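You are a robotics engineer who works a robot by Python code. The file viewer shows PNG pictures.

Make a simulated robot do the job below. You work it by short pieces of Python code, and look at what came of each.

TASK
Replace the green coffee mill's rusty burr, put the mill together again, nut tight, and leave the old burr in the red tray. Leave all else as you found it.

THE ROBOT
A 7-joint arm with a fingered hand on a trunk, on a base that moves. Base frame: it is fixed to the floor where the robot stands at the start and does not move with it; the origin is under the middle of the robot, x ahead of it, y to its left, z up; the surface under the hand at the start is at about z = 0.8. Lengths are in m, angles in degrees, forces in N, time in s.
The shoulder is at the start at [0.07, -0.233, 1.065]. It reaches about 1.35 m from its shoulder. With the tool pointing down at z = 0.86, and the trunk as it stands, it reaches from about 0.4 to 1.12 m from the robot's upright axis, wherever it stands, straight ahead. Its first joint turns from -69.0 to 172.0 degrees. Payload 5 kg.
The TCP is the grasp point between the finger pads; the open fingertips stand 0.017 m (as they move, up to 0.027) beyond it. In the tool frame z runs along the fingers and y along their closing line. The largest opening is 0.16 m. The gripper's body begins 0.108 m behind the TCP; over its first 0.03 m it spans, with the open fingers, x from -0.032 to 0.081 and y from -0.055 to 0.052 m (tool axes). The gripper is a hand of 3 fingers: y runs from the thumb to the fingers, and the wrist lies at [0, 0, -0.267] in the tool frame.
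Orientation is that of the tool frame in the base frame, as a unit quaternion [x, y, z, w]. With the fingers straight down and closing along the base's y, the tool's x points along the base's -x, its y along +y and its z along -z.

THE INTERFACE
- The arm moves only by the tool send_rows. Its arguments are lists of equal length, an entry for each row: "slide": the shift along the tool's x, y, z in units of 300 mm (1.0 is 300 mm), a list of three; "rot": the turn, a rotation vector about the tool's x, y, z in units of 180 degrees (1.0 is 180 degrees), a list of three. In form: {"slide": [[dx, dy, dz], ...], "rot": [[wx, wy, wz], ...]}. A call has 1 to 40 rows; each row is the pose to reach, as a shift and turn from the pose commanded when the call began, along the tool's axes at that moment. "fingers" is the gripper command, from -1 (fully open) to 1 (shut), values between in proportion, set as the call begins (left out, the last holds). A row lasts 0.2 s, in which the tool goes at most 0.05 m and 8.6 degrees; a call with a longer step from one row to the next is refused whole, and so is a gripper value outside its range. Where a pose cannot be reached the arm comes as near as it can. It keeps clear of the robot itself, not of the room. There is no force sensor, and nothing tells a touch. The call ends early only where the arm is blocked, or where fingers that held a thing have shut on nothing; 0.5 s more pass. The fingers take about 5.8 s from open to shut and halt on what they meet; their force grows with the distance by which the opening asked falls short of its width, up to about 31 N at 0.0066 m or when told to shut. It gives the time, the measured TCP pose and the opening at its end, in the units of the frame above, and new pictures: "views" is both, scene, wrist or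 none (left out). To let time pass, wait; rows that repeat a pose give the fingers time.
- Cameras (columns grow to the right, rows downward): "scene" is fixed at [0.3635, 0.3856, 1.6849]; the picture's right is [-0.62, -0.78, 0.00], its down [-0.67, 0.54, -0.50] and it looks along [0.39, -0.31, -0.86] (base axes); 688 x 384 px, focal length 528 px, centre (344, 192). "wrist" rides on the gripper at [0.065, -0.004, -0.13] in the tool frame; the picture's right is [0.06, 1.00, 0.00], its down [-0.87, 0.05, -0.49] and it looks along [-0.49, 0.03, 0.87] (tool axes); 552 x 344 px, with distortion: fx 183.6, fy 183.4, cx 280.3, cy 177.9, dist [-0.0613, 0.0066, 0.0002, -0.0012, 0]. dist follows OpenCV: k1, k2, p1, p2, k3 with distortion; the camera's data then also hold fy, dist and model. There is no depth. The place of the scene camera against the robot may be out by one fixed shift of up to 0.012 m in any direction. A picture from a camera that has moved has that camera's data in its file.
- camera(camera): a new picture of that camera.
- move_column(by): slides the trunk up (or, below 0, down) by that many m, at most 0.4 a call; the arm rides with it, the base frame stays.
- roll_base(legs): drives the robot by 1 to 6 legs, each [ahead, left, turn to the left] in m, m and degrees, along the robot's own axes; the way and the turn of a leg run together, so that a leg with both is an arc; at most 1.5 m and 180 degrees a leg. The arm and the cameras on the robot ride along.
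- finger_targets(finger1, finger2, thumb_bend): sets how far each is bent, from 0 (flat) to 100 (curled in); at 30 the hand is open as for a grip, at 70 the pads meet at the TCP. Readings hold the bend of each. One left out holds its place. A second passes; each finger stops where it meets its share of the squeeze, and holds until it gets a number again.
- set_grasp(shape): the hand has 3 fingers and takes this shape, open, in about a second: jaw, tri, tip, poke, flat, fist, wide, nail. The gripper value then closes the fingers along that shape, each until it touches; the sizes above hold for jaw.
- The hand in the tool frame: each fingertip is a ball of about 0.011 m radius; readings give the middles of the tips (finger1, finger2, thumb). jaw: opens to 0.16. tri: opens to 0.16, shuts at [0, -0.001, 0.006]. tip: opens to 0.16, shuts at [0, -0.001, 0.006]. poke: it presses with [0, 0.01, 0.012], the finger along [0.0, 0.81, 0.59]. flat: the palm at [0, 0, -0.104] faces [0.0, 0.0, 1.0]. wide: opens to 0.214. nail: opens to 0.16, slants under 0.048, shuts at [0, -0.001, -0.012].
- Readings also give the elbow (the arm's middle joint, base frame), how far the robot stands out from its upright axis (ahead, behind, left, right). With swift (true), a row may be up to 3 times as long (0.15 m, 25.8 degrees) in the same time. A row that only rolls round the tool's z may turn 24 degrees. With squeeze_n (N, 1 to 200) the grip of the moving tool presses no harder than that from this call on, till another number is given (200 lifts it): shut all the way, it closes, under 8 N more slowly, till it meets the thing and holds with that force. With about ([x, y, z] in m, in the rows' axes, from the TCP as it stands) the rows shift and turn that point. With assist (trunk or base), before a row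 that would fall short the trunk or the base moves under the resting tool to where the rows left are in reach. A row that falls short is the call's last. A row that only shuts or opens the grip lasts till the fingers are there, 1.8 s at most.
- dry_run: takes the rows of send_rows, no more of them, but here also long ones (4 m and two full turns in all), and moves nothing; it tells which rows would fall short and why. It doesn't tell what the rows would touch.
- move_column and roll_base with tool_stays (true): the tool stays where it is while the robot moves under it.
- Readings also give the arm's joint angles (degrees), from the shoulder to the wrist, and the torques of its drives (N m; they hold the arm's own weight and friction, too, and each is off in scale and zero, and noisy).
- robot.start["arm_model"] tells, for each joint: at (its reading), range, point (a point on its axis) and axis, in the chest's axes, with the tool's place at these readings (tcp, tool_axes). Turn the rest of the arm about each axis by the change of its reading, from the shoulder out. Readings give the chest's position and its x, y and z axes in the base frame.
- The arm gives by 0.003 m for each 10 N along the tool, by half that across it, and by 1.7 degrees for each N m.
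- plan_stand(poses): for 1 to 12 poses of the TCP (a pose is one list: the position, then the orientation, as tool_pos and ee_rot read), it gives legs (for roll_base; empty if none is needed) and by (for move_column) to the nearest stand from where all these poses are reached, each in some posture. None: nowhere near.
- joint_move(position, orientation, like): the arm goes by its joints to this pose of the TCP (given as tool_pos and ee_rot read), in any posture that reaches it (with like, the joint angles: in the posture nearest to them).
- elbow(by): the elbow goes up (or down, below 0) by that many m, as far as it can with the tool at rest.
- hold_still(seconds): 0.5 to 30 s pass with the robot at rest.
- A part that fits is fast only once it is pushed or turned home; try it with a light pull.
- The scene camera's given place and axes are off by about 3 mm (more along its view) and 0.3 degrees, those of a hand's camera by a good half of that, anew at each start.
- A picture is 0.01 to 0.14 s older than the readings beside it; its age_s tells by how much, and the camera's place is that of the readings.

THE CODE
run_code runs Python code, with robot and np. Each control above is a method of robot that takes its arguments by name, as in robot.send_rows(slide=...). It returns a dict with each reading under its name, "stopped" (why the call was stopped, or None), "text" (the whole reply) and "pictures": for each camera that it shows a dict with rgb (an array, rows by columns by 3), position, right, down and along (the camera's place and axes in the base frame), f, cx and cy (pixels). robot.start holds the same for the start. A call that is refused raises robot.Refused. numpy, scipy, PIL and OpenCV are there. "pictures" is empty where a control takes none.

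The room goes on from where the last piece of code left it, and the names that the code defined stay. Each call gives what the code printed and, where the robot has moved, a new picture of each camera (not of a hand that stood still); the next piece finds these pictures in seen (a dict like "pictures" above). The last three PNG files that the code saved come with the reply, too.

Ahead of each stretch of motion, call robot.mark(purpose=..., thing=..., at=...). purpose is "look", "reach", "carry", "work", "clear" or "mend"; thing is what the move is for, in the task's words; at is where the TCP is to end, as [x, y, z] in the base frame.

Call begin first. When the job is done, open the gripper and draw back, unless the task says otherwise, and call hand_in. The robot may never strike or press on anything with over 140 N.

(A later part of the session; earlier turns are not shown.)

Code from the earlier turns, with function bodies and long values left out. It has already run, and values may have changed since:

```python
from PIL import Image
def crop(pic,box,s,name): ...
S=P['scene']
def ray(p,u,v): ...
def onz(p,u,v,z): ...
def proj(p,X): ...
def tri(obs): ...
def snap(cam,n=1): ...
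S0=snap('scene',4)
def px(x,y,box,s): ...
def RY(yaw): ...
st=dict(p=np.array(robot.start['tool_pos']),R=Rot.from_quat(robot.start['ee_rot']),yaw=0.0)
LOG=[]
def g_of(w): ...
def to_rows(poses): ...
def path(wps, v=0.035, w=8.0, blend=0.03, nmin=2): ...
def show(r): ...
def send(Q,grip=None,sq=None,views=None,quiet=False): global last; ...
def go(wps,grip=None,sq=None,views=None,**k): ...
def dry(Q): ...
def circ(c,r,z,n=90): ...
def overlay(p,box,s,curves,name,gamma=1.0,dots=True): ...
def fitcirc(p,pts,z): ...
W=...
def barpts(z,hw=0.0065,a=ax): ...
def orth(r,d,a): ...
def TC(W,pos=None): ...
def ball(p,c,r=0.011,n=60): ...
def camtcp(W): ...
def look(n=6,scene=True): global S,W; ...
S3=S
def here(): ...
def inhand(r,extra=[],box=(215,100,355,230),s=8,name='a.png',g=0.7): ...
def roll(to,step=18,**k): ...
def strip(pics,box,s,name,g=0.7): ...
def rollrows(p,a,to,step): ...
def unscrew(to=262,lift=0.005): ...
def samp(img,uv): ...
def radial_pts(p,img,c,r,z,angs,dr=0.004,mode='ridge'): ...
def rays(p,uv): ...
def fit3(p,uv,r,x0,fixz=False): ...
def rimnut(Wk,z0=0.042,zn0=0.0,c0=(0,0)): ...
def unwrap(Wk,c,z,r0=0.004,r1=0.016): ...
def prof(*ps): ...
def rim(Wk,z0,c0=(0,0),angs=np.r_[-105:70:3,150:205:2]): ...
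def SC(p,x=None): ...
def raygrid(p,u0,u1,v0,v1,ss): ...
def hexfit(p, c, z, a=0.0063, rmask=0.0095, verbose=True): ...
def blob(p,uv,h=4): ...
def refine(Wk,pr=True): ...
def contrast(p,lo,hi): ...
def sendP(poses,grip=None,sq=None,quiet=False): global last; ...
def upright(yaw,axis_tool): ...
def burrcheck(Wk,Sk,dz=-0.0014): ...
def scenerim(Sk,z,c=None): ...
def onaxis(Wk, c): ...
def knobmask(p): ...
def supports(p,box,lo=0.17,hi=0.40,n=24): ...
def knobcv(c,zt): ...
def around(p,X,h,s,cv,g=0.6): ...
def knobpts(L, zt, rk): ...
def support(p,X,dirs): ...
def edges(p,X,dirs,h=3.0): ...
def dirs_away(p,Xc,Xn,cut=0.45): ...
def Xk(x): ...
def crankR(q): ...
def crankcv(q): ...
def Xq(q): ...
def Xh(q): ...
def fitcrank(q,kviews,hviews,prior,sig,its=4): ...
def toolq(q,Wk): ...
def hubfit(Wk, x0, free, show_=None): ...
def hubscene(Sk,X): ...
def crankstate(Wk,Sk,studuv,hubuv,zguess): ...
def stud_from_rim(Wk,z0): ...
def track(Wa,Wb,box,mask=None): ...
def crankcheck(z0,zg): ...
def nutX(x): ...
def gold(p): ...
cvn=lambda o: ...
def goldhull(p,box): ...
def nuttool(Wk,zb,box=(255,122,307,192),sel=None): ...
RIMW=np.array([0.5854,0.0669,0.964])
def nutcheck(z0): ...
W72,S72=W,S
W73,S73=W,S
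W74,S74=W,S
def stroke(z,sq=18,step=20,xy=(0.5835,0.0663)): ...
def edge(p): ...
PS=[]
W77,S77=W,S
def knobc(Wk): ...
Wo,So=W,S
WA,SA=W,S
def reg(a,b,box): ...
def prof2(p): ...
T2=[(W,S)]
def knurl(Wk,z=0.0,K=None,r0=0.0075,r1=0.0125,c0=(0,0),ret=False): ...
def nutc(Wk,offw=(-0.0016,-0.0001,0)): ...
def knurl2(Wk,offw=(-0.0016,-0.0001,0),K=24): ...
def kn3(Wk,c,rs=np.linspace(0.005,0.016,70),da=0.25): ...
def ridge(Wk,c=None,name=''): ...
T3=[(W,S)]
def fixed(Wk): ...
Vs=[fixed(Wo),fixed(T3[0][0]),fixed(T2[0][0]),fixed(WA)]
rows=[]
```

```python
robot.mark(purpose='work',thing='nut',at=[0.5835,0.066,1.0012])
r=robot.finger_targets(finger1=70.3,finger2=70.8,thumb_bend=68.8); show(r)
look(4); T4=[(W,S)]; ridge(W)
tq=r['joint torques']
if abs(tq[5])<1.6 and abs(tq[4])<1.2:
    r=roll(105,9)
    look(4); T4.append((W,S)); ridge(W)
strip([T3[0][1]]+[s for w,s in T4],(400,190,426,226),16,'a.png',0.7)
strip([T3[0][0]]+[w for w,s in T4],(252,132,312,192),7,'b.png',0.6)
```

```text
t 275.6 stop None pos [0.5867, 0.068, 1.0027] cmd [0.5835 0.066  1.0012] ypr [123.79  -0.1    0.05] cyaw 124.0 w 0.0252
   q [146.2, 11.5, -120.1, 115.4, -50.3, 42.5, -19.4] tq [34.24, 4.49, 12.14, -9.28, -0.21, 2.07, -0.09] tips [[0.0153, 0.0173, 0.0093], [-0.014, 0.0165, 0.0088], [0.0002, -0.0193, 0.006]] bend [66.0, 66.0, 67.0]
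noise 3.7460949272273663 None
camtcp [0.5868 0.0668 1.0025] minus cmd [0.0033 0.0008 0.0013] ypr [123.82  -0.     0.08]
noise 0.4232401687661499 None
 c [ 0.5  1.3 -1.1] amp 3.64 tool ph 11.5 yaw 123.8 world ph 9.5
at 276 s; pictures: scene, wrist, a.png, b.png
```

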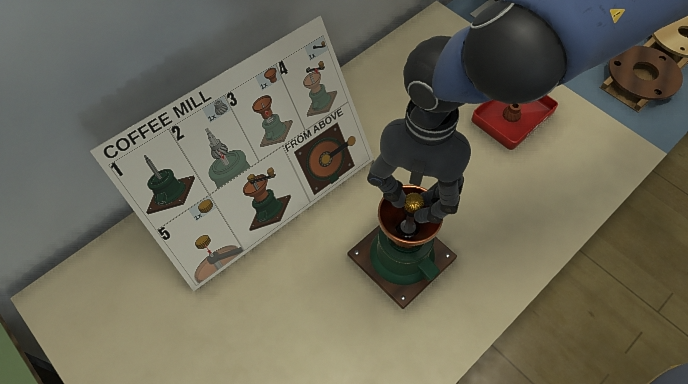

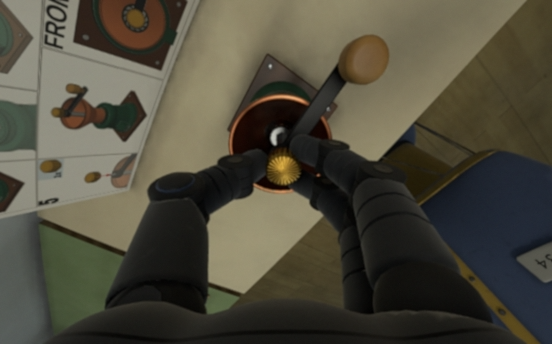

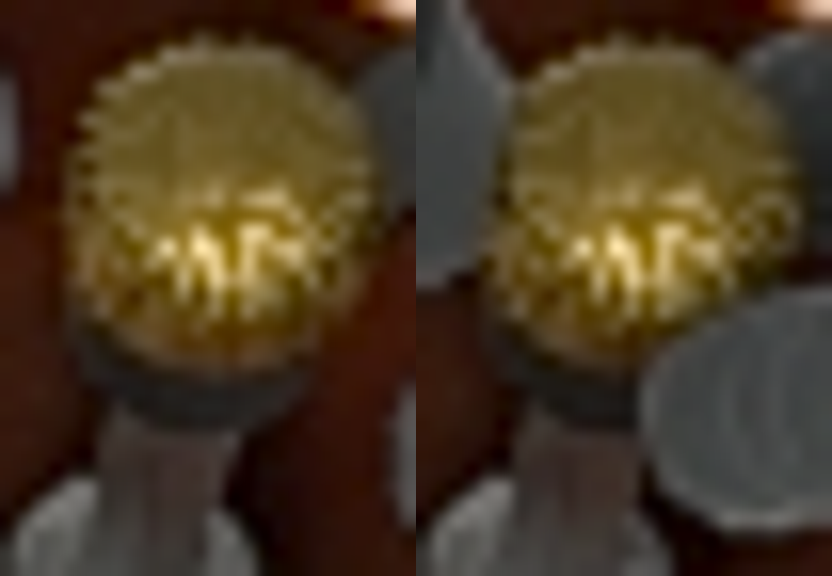

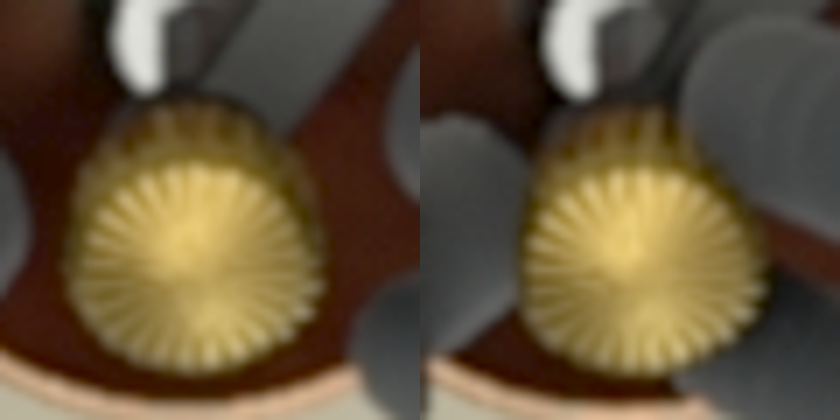

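```python
r=roll(92,9)
look(4); T4.append((W,S)); ridge(W)
strip([T3[0][1]]+[s for w,s in T4],(400,190,426,226),16,'a.png',0.7)
strip([T3[0][0]]+[w for w,s in T4],(252,132,312,192),7,'b.png',0.6)
```

```text
t 277.1 stop None pos [0.5875, 0.0667, 1.0022] cmd [0.5835 0.066  1.0012] ypr [91.95 -0.4  -0.25] cyaw 92.0 w 0.0244
   q [143.6, 13.1, -116.7, 115.5, -54.7, 41.0, 11.3] tq [34.15, 0.83, 15.88, -6.55, 1.29, 3.47, 0.01] tips [[0.0153, 0.0173, 0.0093], [-0.0148, 0.018, 0.0091], [0.0002, -0.0194, 0.0048]] bend [66.0, 65.0, 67.0]
noise 2.793453828509877 None
camtcp [0.5876 0.0645 1.0029] minus cmd [ 0.0041 -0.0015  0.0017] ypr [91.89 -0.33 -0.26]
noise 0.42424764312823 None
 c [-0.1  2.  -1. ] amp 1.3 tool ph 12.4 yaw 91.9 world ph 2.3
at 277 s; pictures: scene, wrist, a.png, b.png
```

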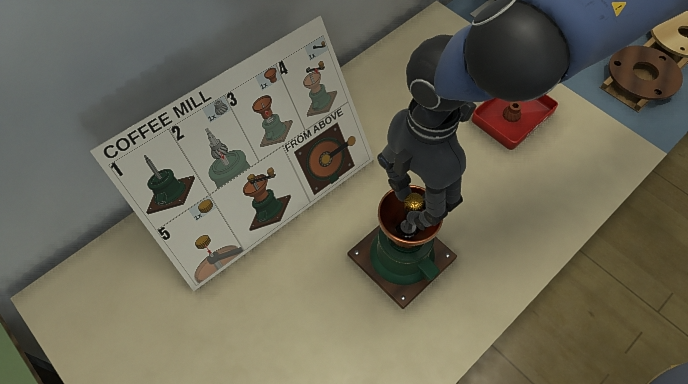

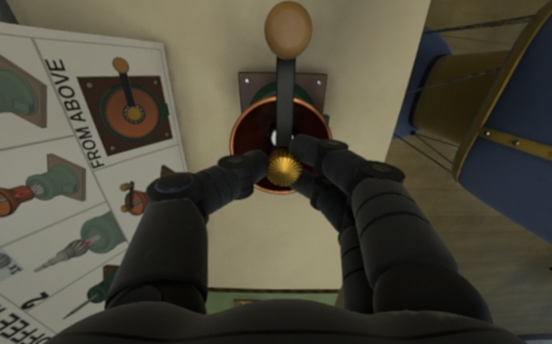

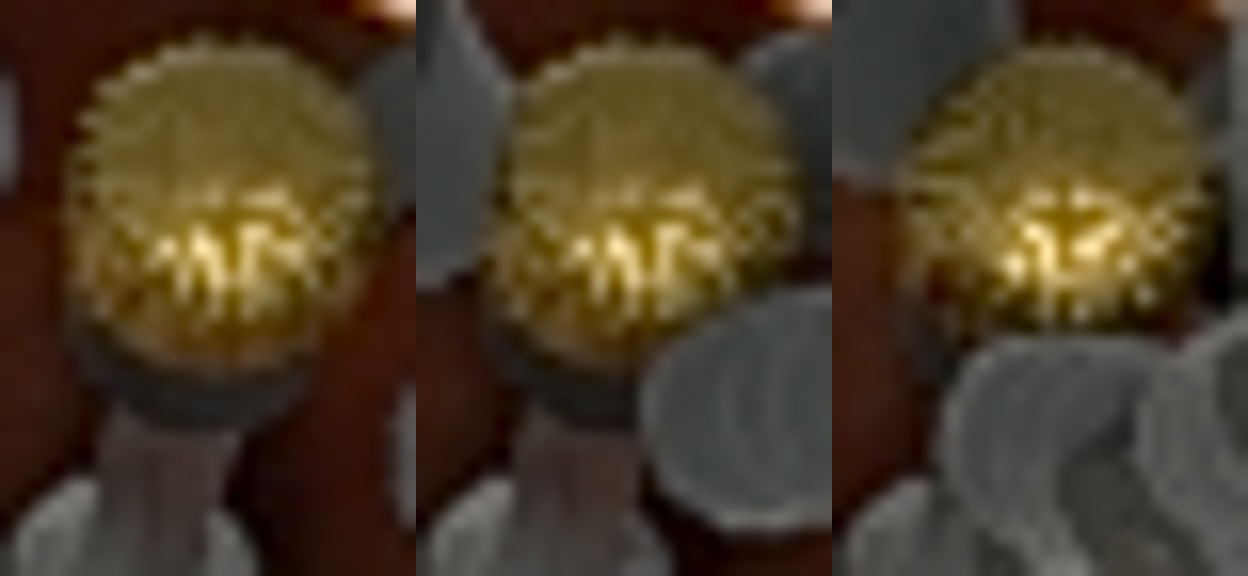

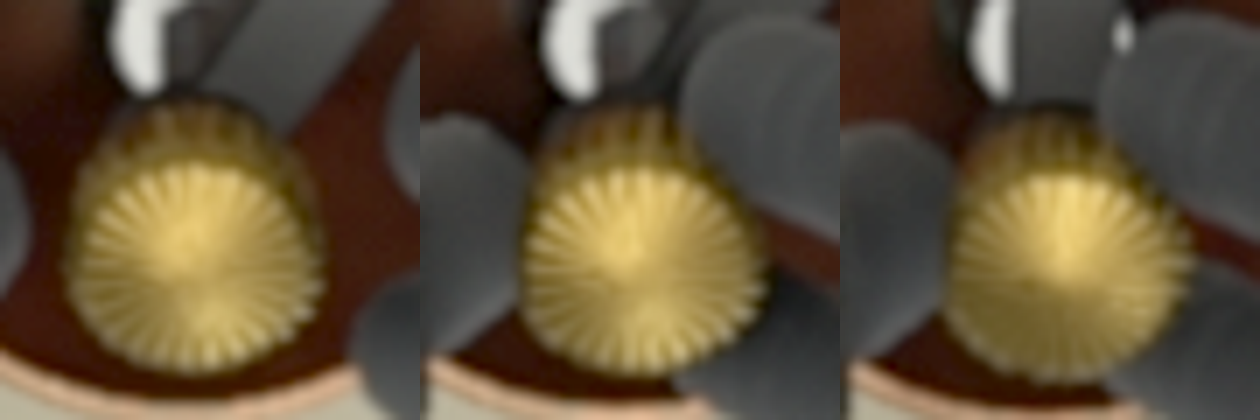

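```python
def topedge(p,angs=np.r_[200:320:4]):
    im=p['rgb'].astype(float)[...,1]
    rs=np.arange(5,14,0.05);P=[]
    for ang in angs:
        a=np.radians(ang);P.append(samp(im,np.c_[413.5+rs*np.cos(a),201.3+rs*np.sin(a)*0.93]))
    m=np.mean(P,0);g=-np.gradient(m);i=np.argmax(g);w=np.clip(g[i-20:i+21]-0.3*g[i],0,None)
    return (rs[i-20:i+21]*w).sum()/w.sum()
def botedge(p,angs=np.r_[70:120:3]):
    im=p['rgb'].astype(float).mean(2)
    rs=np.arange(6,11,0.05);P=[]
    for ang in angs:
        a=np.radians(ang);P.append(samp(im,np.c_[412.8+rs*np.cos(a),205+rs*np.sin(a)*0.9]))
    m=np.log(np.mean(P,0)+5);g=-np.gradient(m);i=np.argmax(g);w=np.clip(g-0.5*g[i],0,None)*(abs(np.arange(len(g))-i)<16)
    return (rs*w).sum()/w.sum()
for nm,p in [('S0',S0),('S73',S73),('So',So),('T2_0',T2[0][1]),('T3_0',T3[0][1]),('now',S)]:
    print(nm,round(topedge(p,np.r_[235:305:2]),2),round(botedge(p),2))
for nm,p in [('S3',S3),('S72',S72),('S74',S74),('p0',PS[0][1]),('p1',PS[1][1]),('S77',S77),('SA',SA),('T2_2',T2[2][1])]:
    print(nm,round(botedge(p),2))
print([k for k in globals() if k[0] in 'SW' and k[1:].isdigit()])
for k in range(1,16):
    if 'S%d'%k in globals():
        p=globals()['S%d'%k]
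        try: print(k,round(topedge(p,np.r_[235:305:2]),2),round(botedge(p),2))
        except Exception as e: print(k,e)
strip([S0,S73,So,T2[0][1],T3[0][1]],(400,188,426,222),13,'a.png',0.5)
```

```text
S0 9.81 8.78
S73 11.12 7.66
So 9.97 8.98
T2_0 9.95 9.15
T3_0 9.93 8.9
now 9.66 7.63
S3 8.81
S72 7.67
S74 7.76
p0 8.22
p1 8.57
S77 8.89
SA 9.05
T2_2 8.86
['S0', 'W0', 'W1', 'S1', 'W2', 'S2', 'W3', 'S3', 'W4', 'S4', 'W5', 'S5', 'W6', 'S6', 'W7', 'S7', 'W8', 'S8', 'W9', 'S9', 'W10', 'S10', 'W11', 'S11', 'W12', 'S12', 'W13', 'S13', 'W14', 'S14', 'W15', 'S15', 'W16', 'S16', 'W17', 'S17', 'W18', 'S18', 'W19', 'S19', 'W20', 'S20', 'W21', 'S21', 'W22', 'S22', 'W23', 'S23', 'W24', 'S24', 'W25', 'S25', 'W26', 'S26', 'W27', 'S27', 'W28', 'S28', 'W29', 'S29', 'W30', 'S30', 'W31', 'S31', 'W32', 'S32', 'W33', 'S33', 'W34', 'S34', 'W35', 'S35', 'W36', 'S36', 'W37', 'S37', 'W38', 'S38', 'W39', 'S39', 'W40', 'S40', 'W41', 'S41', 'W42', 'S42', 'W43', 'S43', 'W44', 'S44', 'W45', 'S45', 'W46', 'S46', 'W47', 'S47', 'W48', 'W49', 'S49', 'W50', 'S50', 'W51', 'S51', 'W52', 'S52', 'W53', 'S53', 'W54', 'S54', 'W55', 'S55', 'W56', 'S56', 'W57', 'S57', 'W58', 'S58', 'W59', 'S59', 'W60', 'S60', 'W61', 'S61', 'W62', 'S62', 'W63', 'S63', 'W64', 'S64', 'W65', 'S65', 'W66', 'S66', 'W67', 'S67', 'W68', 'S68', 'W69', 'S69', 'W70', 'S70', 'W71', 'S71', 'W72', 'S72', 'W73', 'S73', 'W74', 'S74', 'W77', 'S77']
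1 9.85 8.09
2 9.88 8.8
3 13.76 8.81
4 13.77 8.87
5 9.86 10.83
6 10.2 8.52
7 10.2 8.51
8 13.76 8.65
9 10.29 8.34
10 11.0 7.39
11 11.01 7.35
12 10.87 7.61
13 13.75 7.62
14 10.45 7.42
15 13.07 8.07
at 277 s; pictures: a.png
```

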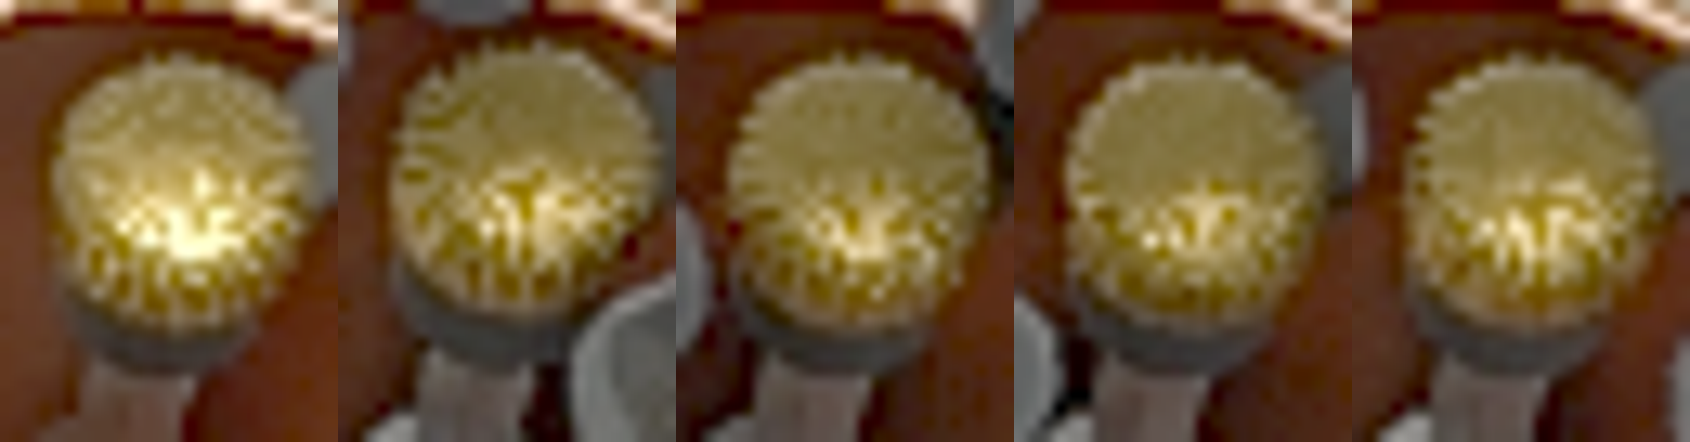

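```python
def twist(to,off=(-0.0003,0.0023,0),c=(0.5842,0.0662,1.0014),step=8.3):
    a=st['yaw'];n=int(np.ceil(abs(to-a)/step));Q=[]
    d0=st['p']-(np.array(c)-RY(a).apply(off))
    for i in range(1,n+1):
        y=a+(to-a)*i/n
        Q.append(list(np.array(c)-RY(y).apply(off)+d0*max(0,1-i/3))+[y])
    return send(Q)
r=twist(34)
look(4); T4.append((W,S)); ridge(W)
strip([s for w,s in T4],(400,190,426,226),16,'a.png',0.7)
strip([w for w,s in T4],(252,132,312,192),9,'b.png',0.6)
```

```text
t 279.0 stop None pos [0.5822, 0.063, 1.0016] cmd [0.5852 0.0641 1.0014] ypr [34.3   0.19  0.18] cyaw 34.0 w 0.0206
   q [139.4, 14.7, -111.8, 115.2, -61.4, 39.8, 66.9] tq [38.35, 4.34, 14.93, -20.55, 1.66, -3.1, 0.1] tips [[0.0144, 0.0128, 0.0078], [-0.015, 0.0211, 0.0103], [0.0002, -0.0194, 0.0048]] bend [69.0, 64.0, 66.0]
noise 4.463732421334654 None
camtcp [0.5831 0.0618 1.0024] minus cmd [-0.0021 -0.0023  0.001 ] ypr [34.53  0.21  0.28]
noise 0.4236672571463178 None
 c [-2.8  2.2 -3. ] amp 1.95 tool ph 9.5 yaw 34.5 world ph 12.1
at 279 s; pictures: scene, wrist, a.png, b.png
```

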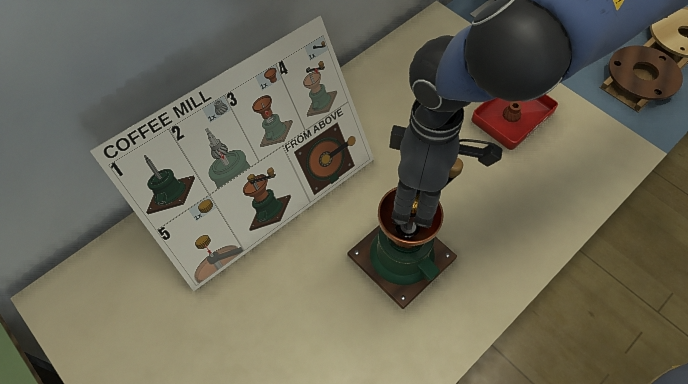

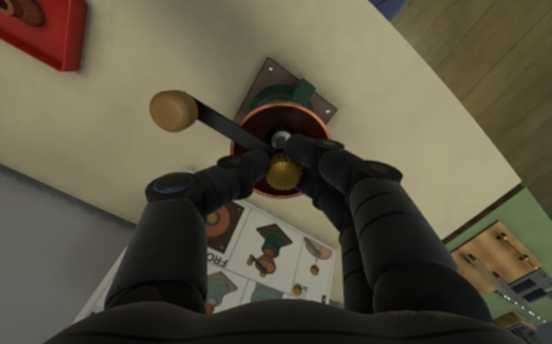

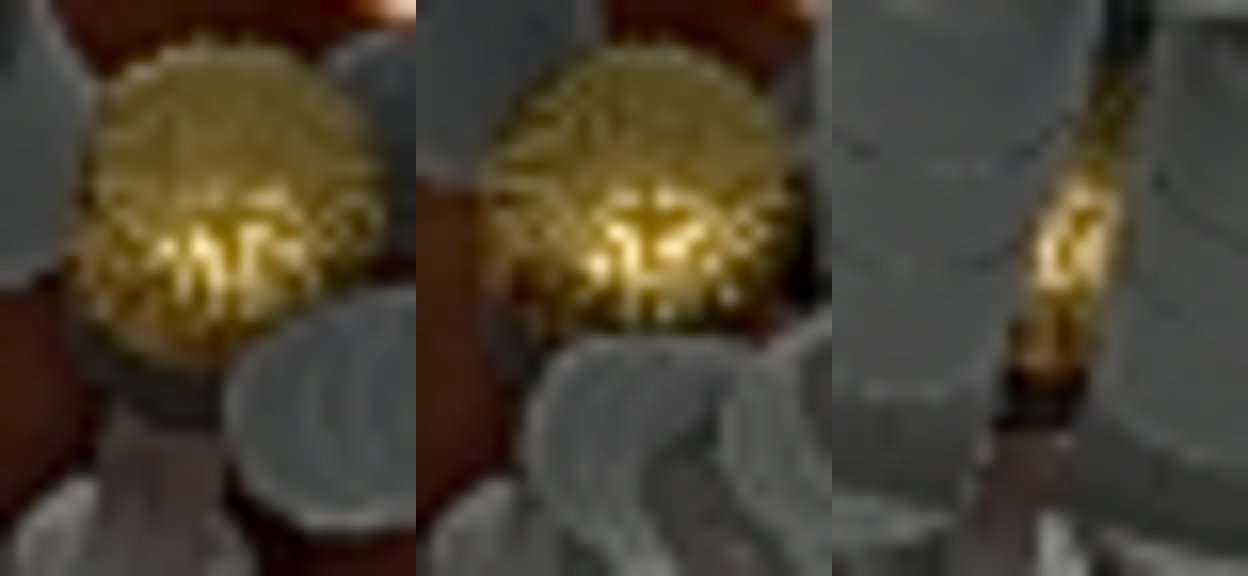

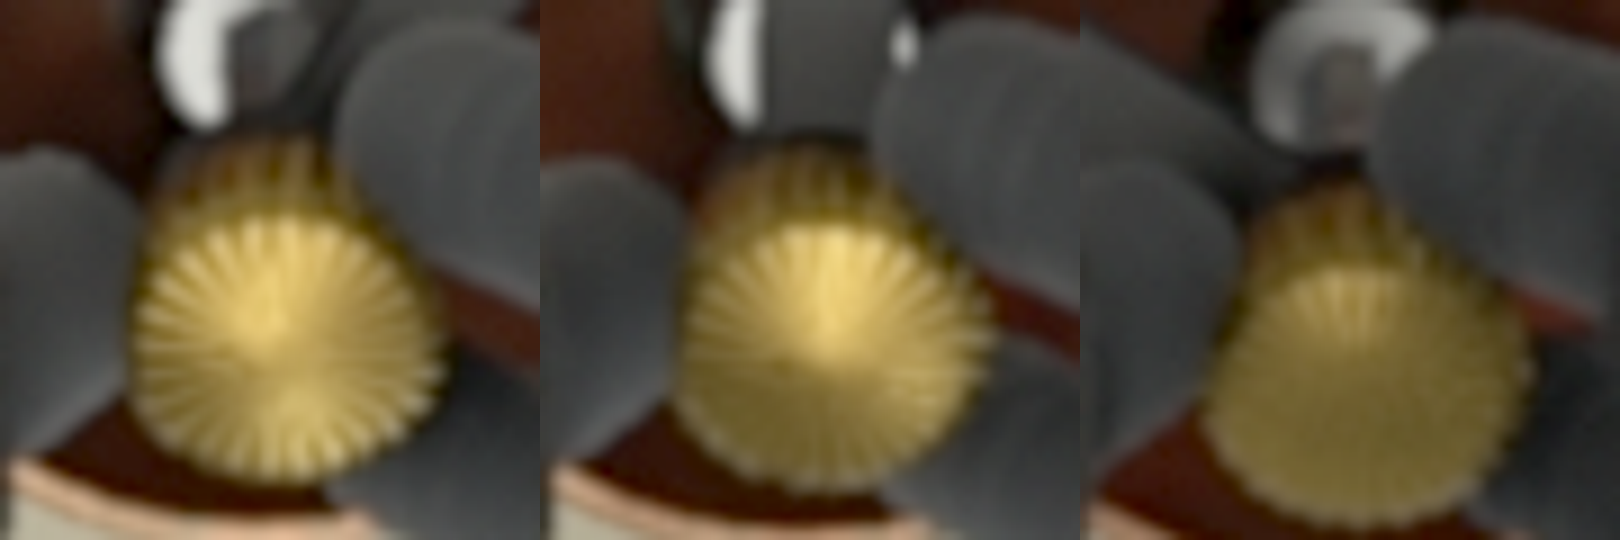

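```python
robot.mark(purpose='work',thing='nut',at=[0.5835,0.066,1.002])
r=robot.finger_targets(finger1=61,finger2=61,thumb_bend=62); show(r)
look(4); T5=[(W,S)]; ridge(W)
tips=np.array(r['fingertips'])
if tips[:2,1].min()>0.026 and tips[2,1]<-0.029:
    send([[0.5842,0.0655,1.0025,42]],quiet=True)
    r=roll(130,23)
    look(4); T5.append((W,S)); ridge(W); print(topedge(S,np.r_[235:305:2]),botedge(S))
strip([T3[0][1],T4[1][1]]+[s for w,s in T5],(400,190,426,226),16,'a.png',0.7)
strip([T4[-1][0]]+[w for w,s in T5],(252,132,312,192),9,'b.png',0.6)
```

```text
t 280.2 stop None pos [0.5865, 0.0664, 1.0041] cmd [0.5852 0.0641 1.0014] ypr [33.97 -0.1   0.33] cyaw 34.0 w 0.0443
   q [139.5, 14.7, -111.7, 114.9, -61.3, 39.6, 67.2] tq [37.04, 3.86, 13.07, -12.5, 0.08, -0.23, 0.02] tips [[0.0151, 0.0289, 0.0067], [-0.0155, 0.0274, 0.0057], [-0.0003, -0.0277, 0.0042]] bend [61.0, 61.0, 61.0]
noise 4.1569858442787515 None
camtcp [0.586  0.0639 1.0037] minus cmd [ 0.0008 -0.0002  0.0023] ypr [33.98 -0.07  0.37]
noise 0.42340986858042634 None
 c [ 1.4  2.3 -0.8] amp 1.26 tool ph 8.5 yaw 34.0 world ph 12.6
at 280 s; pictures: scene, wrist, a.png, b.png
```

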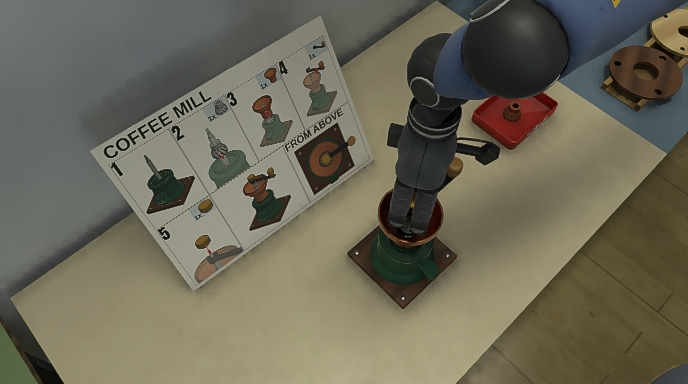

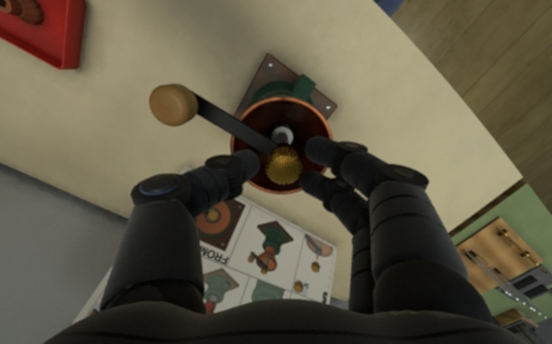

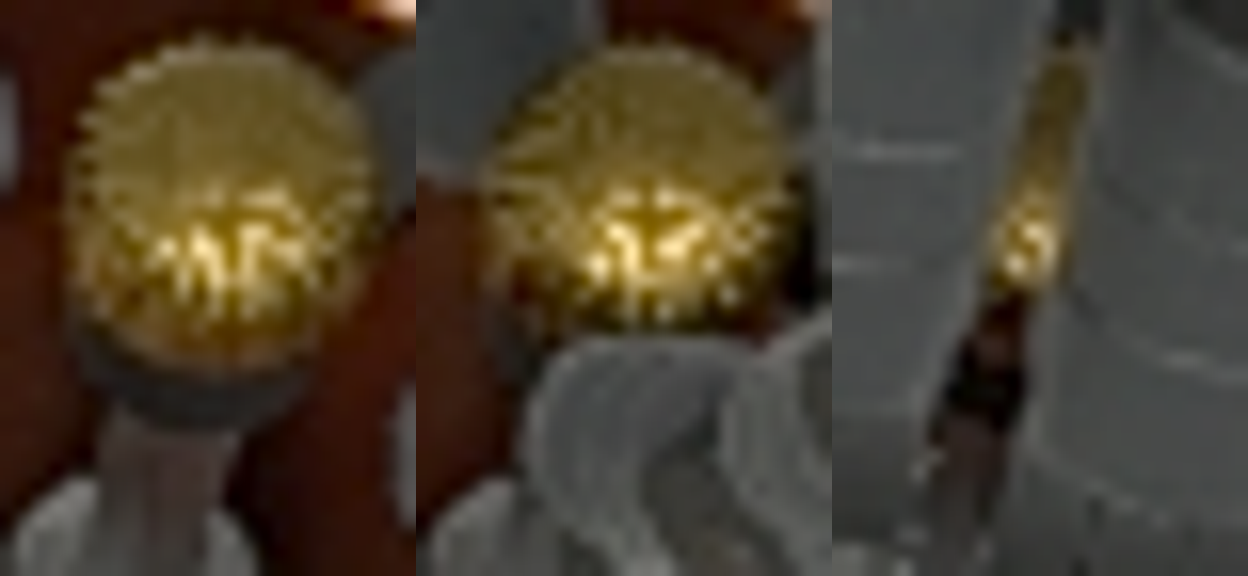

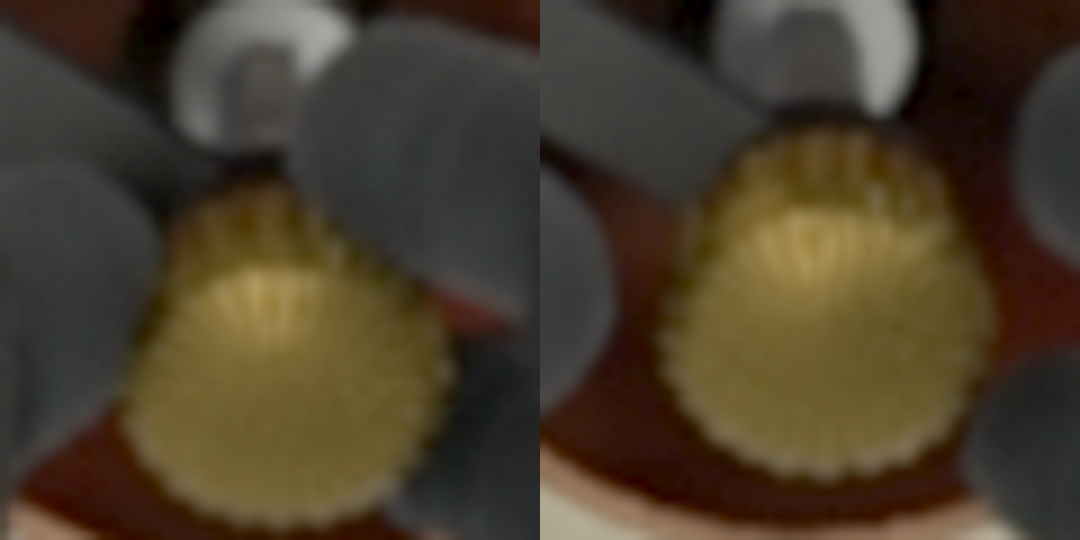

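```python
r=send([[0.5842,0.0652,1.002,42],[0.5838,0.0657,1.002,50]],grip=0.040)
r=roll(135,23)
look(4); T5.append((W,S)); ridge(W); print(topedge(S,np.r_[235:305:2]),botedge(S))
strip([S0,T3[0][1],T4[1][1],S],(400,190,426,226),16,'a.png',0.7)
strip([T3[0][0],W],(252,132,312,192),9,'b.png',0.6)
```

```text
t 281.0 stop None pos [0.5849, 0.0678, 1.0031] cmd [0.5838 0.0657 1.002 ] ypr [50.31 -0.36 -0.04] cyaw 50 w 0.0401
   q [140.3, 14.4, -112.6, 115.1, -60.1, 39.9, 51.6] tq [36.28, 3.25, 13.2, -13.26, 0.17, -0.11, 0.09] tips [[0.0144, 0.0308, 0.0057], [-0.0154, 0.0303, 0.0058], [0.0005, -0.0322, 0.0055]] bend [60.0, 60.0, 60.0]
t 282.4 stop None pos [0.5851, 0.0683, 1.0034] cmd [0.5838 0.0657 1.002 ] ypr [135.08  -0.19  -0.17] cyaw 135.0 w 0.0401
   q [147.0, 11.4, -121.1, 115.7, -48.6, 42.6, -30.2] tq [33.98, 5.23, 11.82, -13.95, 0.13, -0.21, -0.05] tips [[0.0144, 0.0308, 0.0057], [-0.0154, 0.0303, 0.0058], [0.0005, -0.0322, 0.0055]] bend [60.0, 60.0, 60.0]
noise 2.9704990268884903 None
camtcp [0.5864 0.0662 1.0037] minus cmd [0.0026 0.0005 0.0017] ypr [135.01  -0.17  -0.18]
noise 0.42410191577842377 None
 c [-0.3 -0.9 -0.1] amp 3.41 tool ph 11.5 yaw 135.0 world ph 7.8
9.935831056018634 9.232036327144403
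at 282 s; pictures: scene, wrist, a.png, b.png
```

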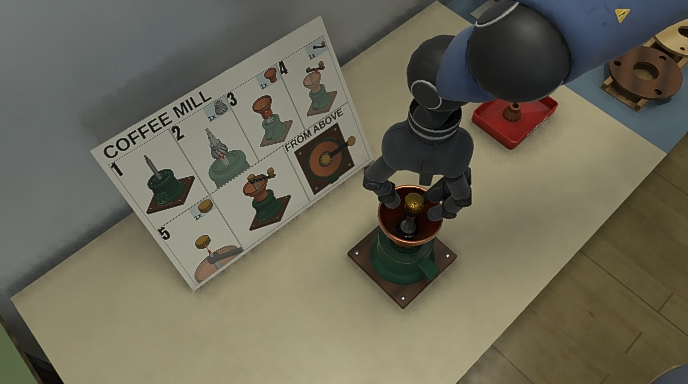

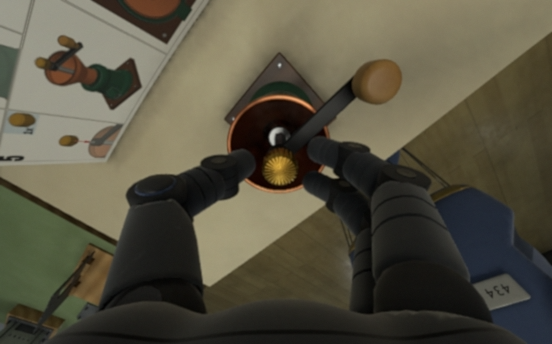

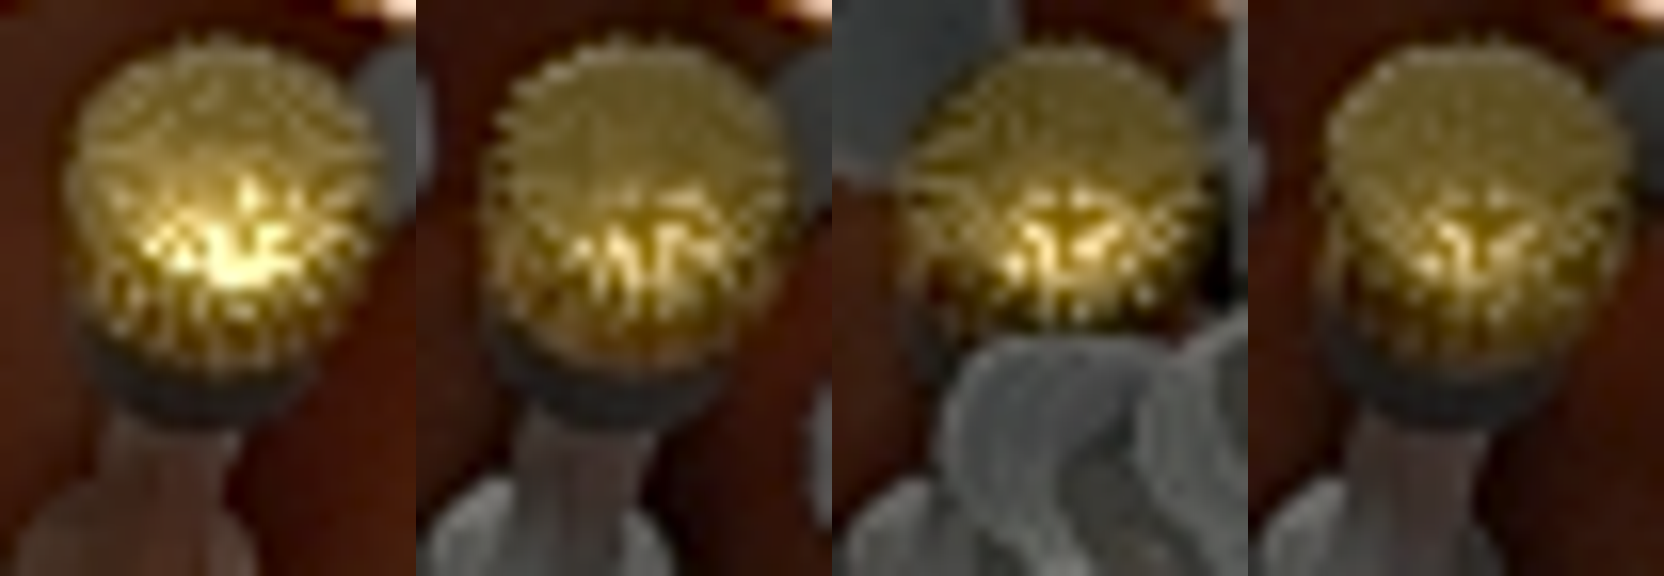

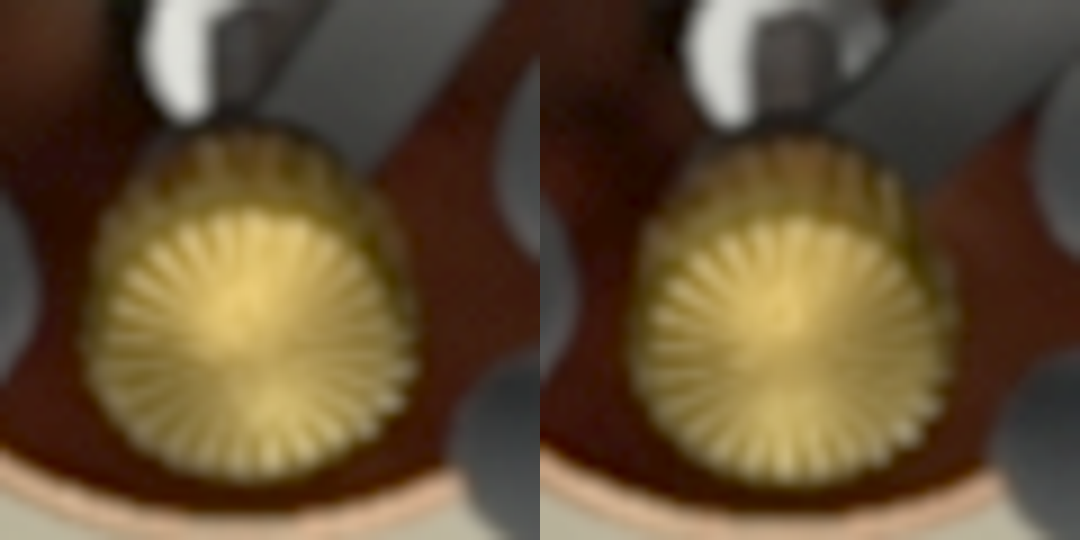

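```python
robot.mark(purpose='clear',thing='nut',at=[0.47,-0.04,1.13])
Q=path([(0.5838,0.0657,1.075,135),(0.47,-0.04,1.13,110)],v=0.03,blend=0.02)
print(np.round(Q,3))
r=send(Q,grip=0.07)
S=snap('scene',4); W=snap('wrist',3); SF=S
strip([S0,SF],(340,145,480,315),6,'a.png',0.7)
strip([S0,SF],(465,80,565,160),8,'b.png',0.7)
Image.fromarray(np.vstack([np.clip(S0['rgb'],0,255).astype(np.uint8),np.clip(SF['rgb'],0,255).astype(np.uint8)])).resize((1376,1536)).save('c.png')
print(topedge(S0,np.r_[235:305:2]),botedge(S0),topedge(SF,np.r_[235:305:2]),botedge(SF))
for nm,box in dict(base=(345,262,460,310),card=(120,130,300,250),rim=(380,232,436,250),rimtop=(385,180,425,190),knob=(440,153,468,182),nut=(401,190,426,219)).items():
    try: print(nm,reg(S0,SF,box))
    except Exception as e: print(nm,'fail')
```

```text
[[  0.584   0.066   1.013 135.   ]
 [  0.584   0.066   1.037 135.   ]
 [  0.583   0.065   1.064 134.785]
 [  0.571   0.054   1.081 132.267]
 [  0.552   0.036   1.09  128.038]
 [  0.533   0.018   1.1   123.794]
 [  0.513   0.      1.109 119.55 ]
 [  0.494  -0.018   1.118 115.305]
 [  0.478  -0.033   1.126 111.698]
 [  0.47   -0.04    1.13  110.   ]]
t 284.8 stop None pos [0.4716, -0.0405, 1.1316] cmd [ 0.47 -0.04  1.13] ypr [110.2   -0.04  -0.25] cyaw 110.0 w 0.0694
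   q [155.7, 27.2, -109.0, 124.8, -64.9, 54.1, -10.0] tq [24.46, -4.98, 10.34, -15.47, 0.04, -0.1, 0.06] tips [[0.0148, 0.0451, 0.0053], [-0.0143, 0.0444, 0.006], [0.0004, -0.0471, 0.005]] bend [53.0, 53.0, 53.0]
noise 0.6343801231350988 None
noise 3.7093998069872836 None
9.807568299670091 8.777197861305133 9.857307867275185 9.170155032882938
base (array([ 0.06, -0.  ], dtype=float32), 0.996)
card (array([0., 0.], dtype=float32), 0.999)
rim (array([-0.79, -0.65], dtype=float32), 0.951)
rimtop (array([-0.69, -0.78], dtype=float32), 0.872)
knob (array([0.01, 0.09], dtype=float32), 0.997)
nut (array([-0.01, -0.04], dtype=float32), 0.938)
at 285 s; pictures: scene, wrist, a.png, b.png, c.png
```

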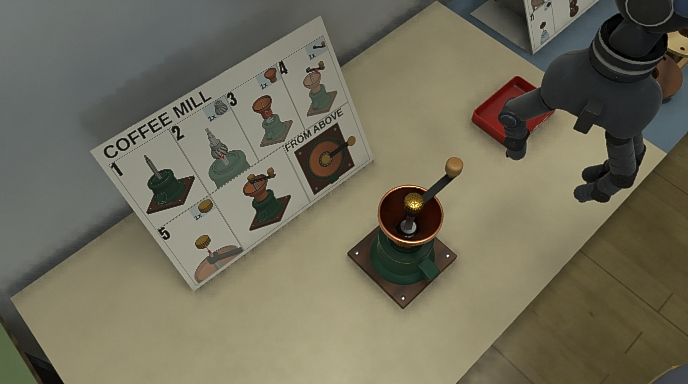

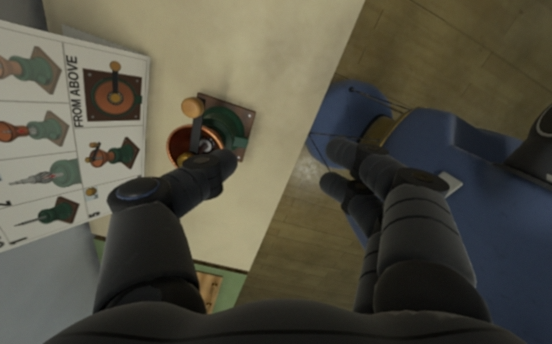

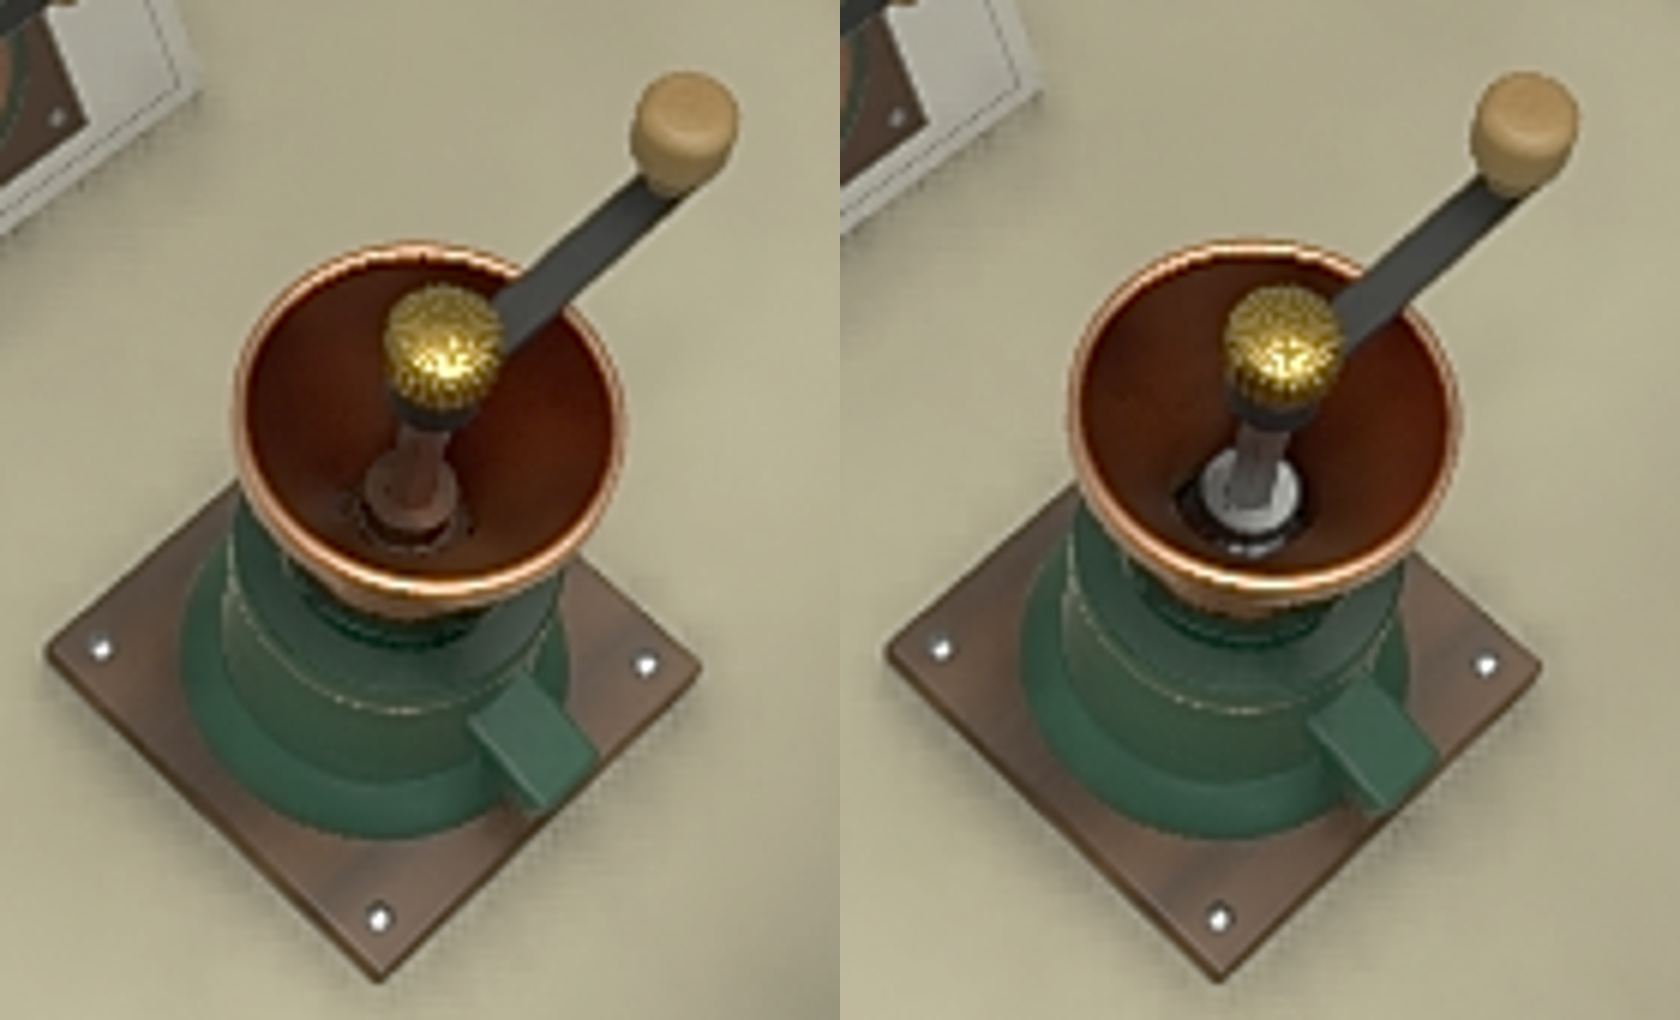

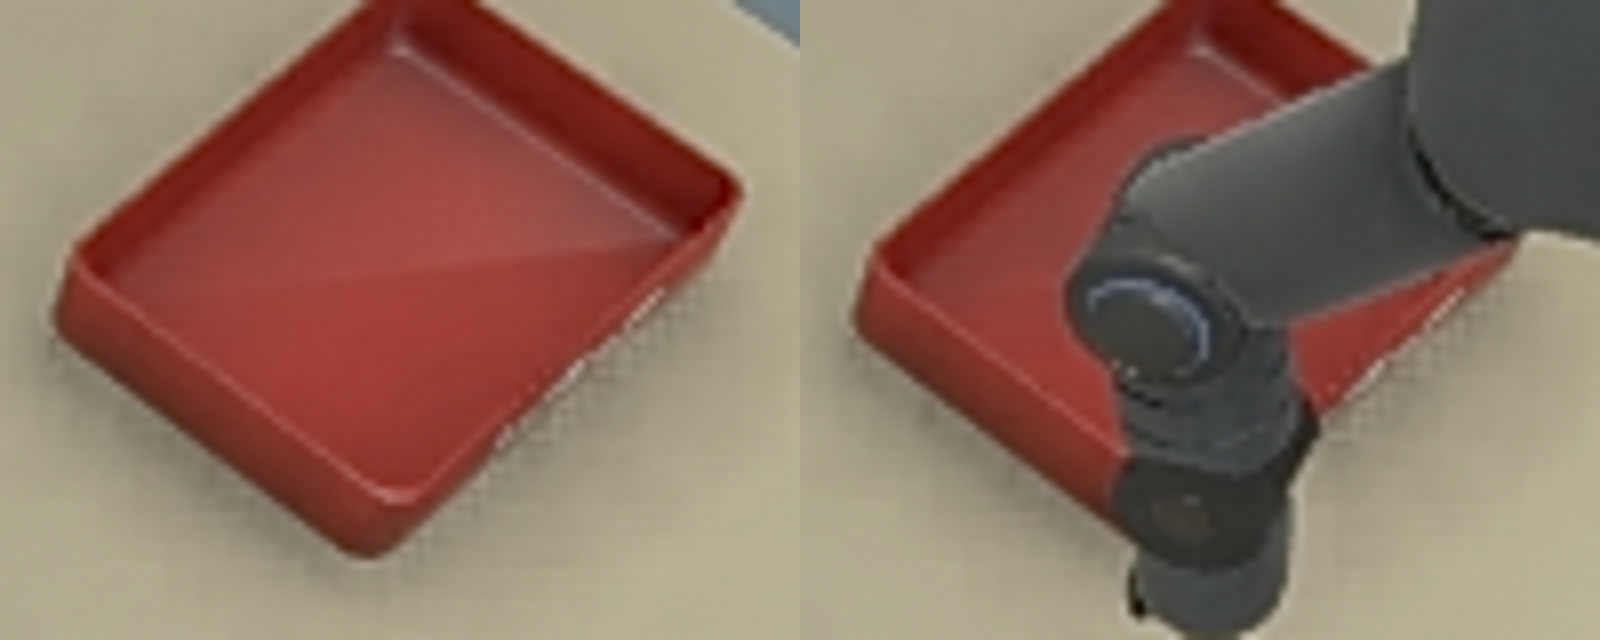

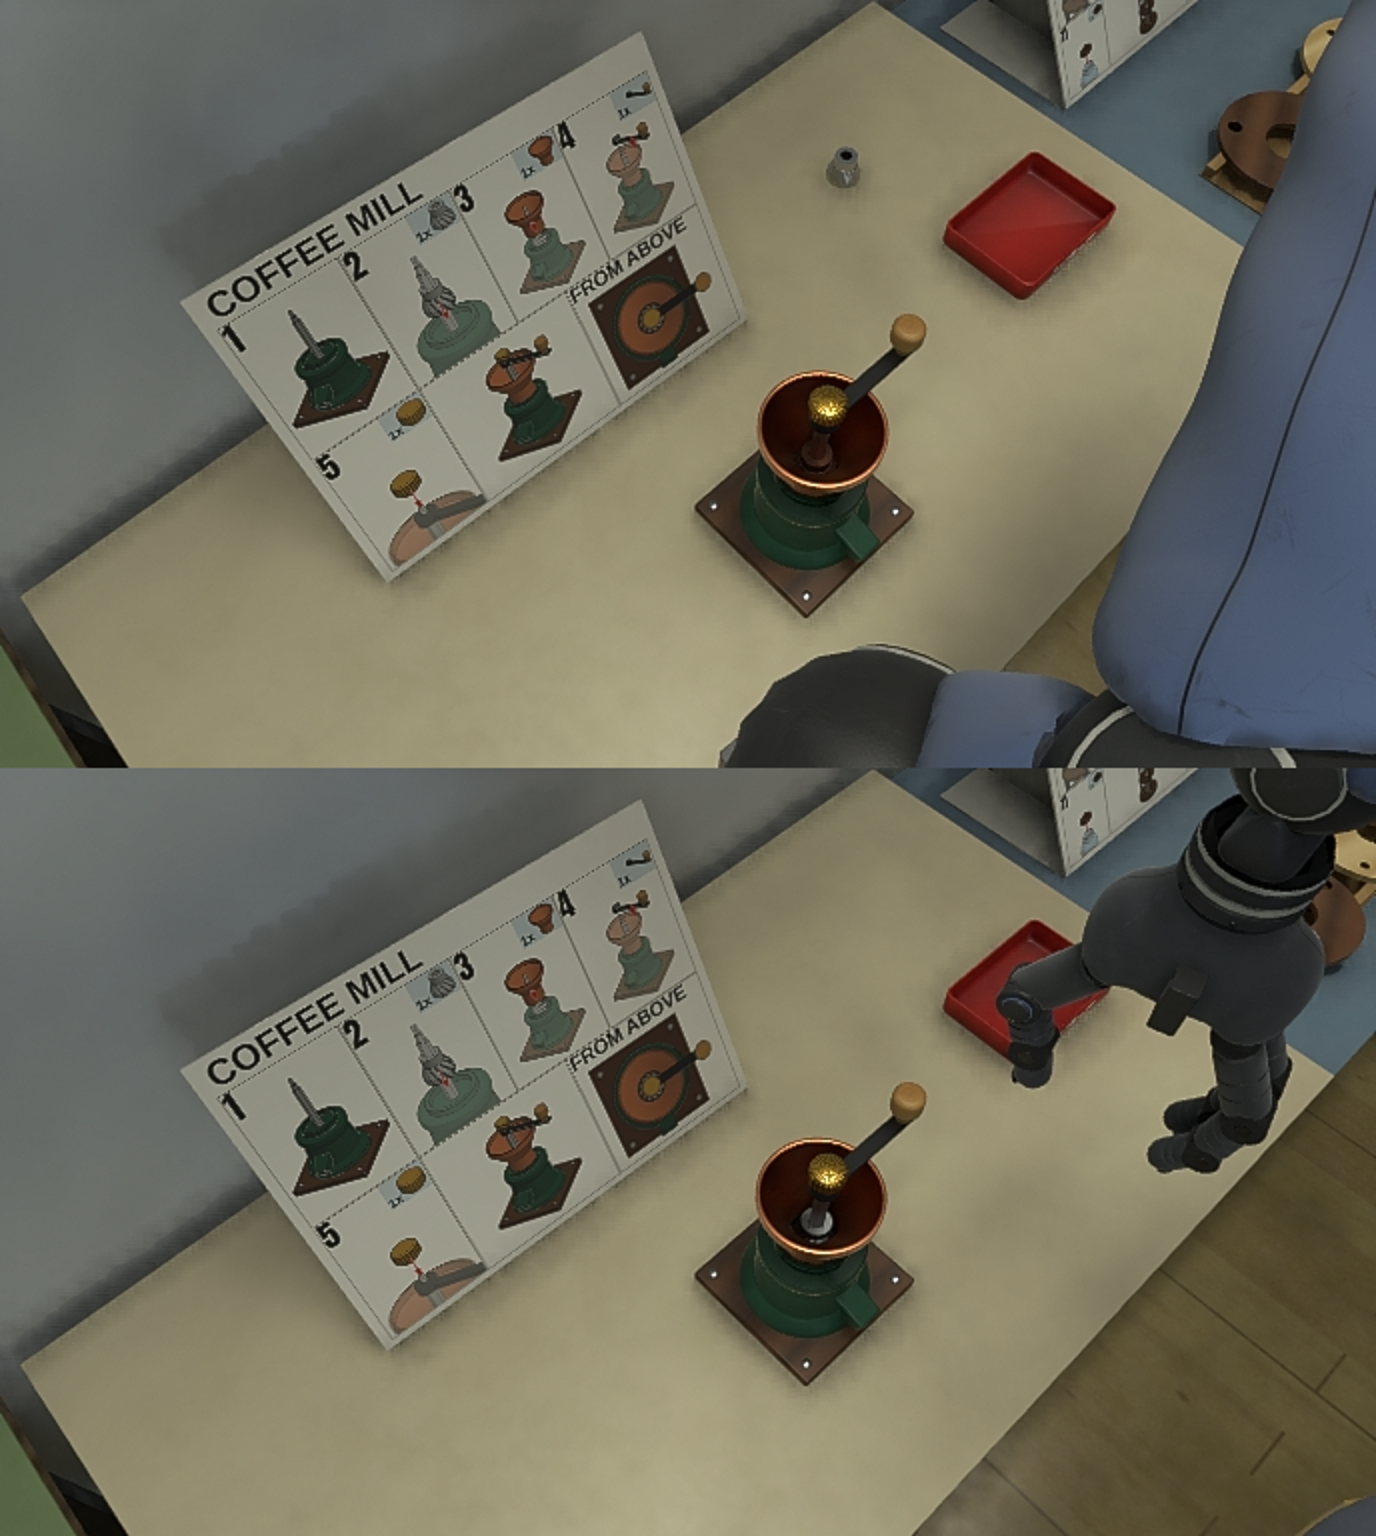

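Request:
hand_in()

```text
Handed in.
```

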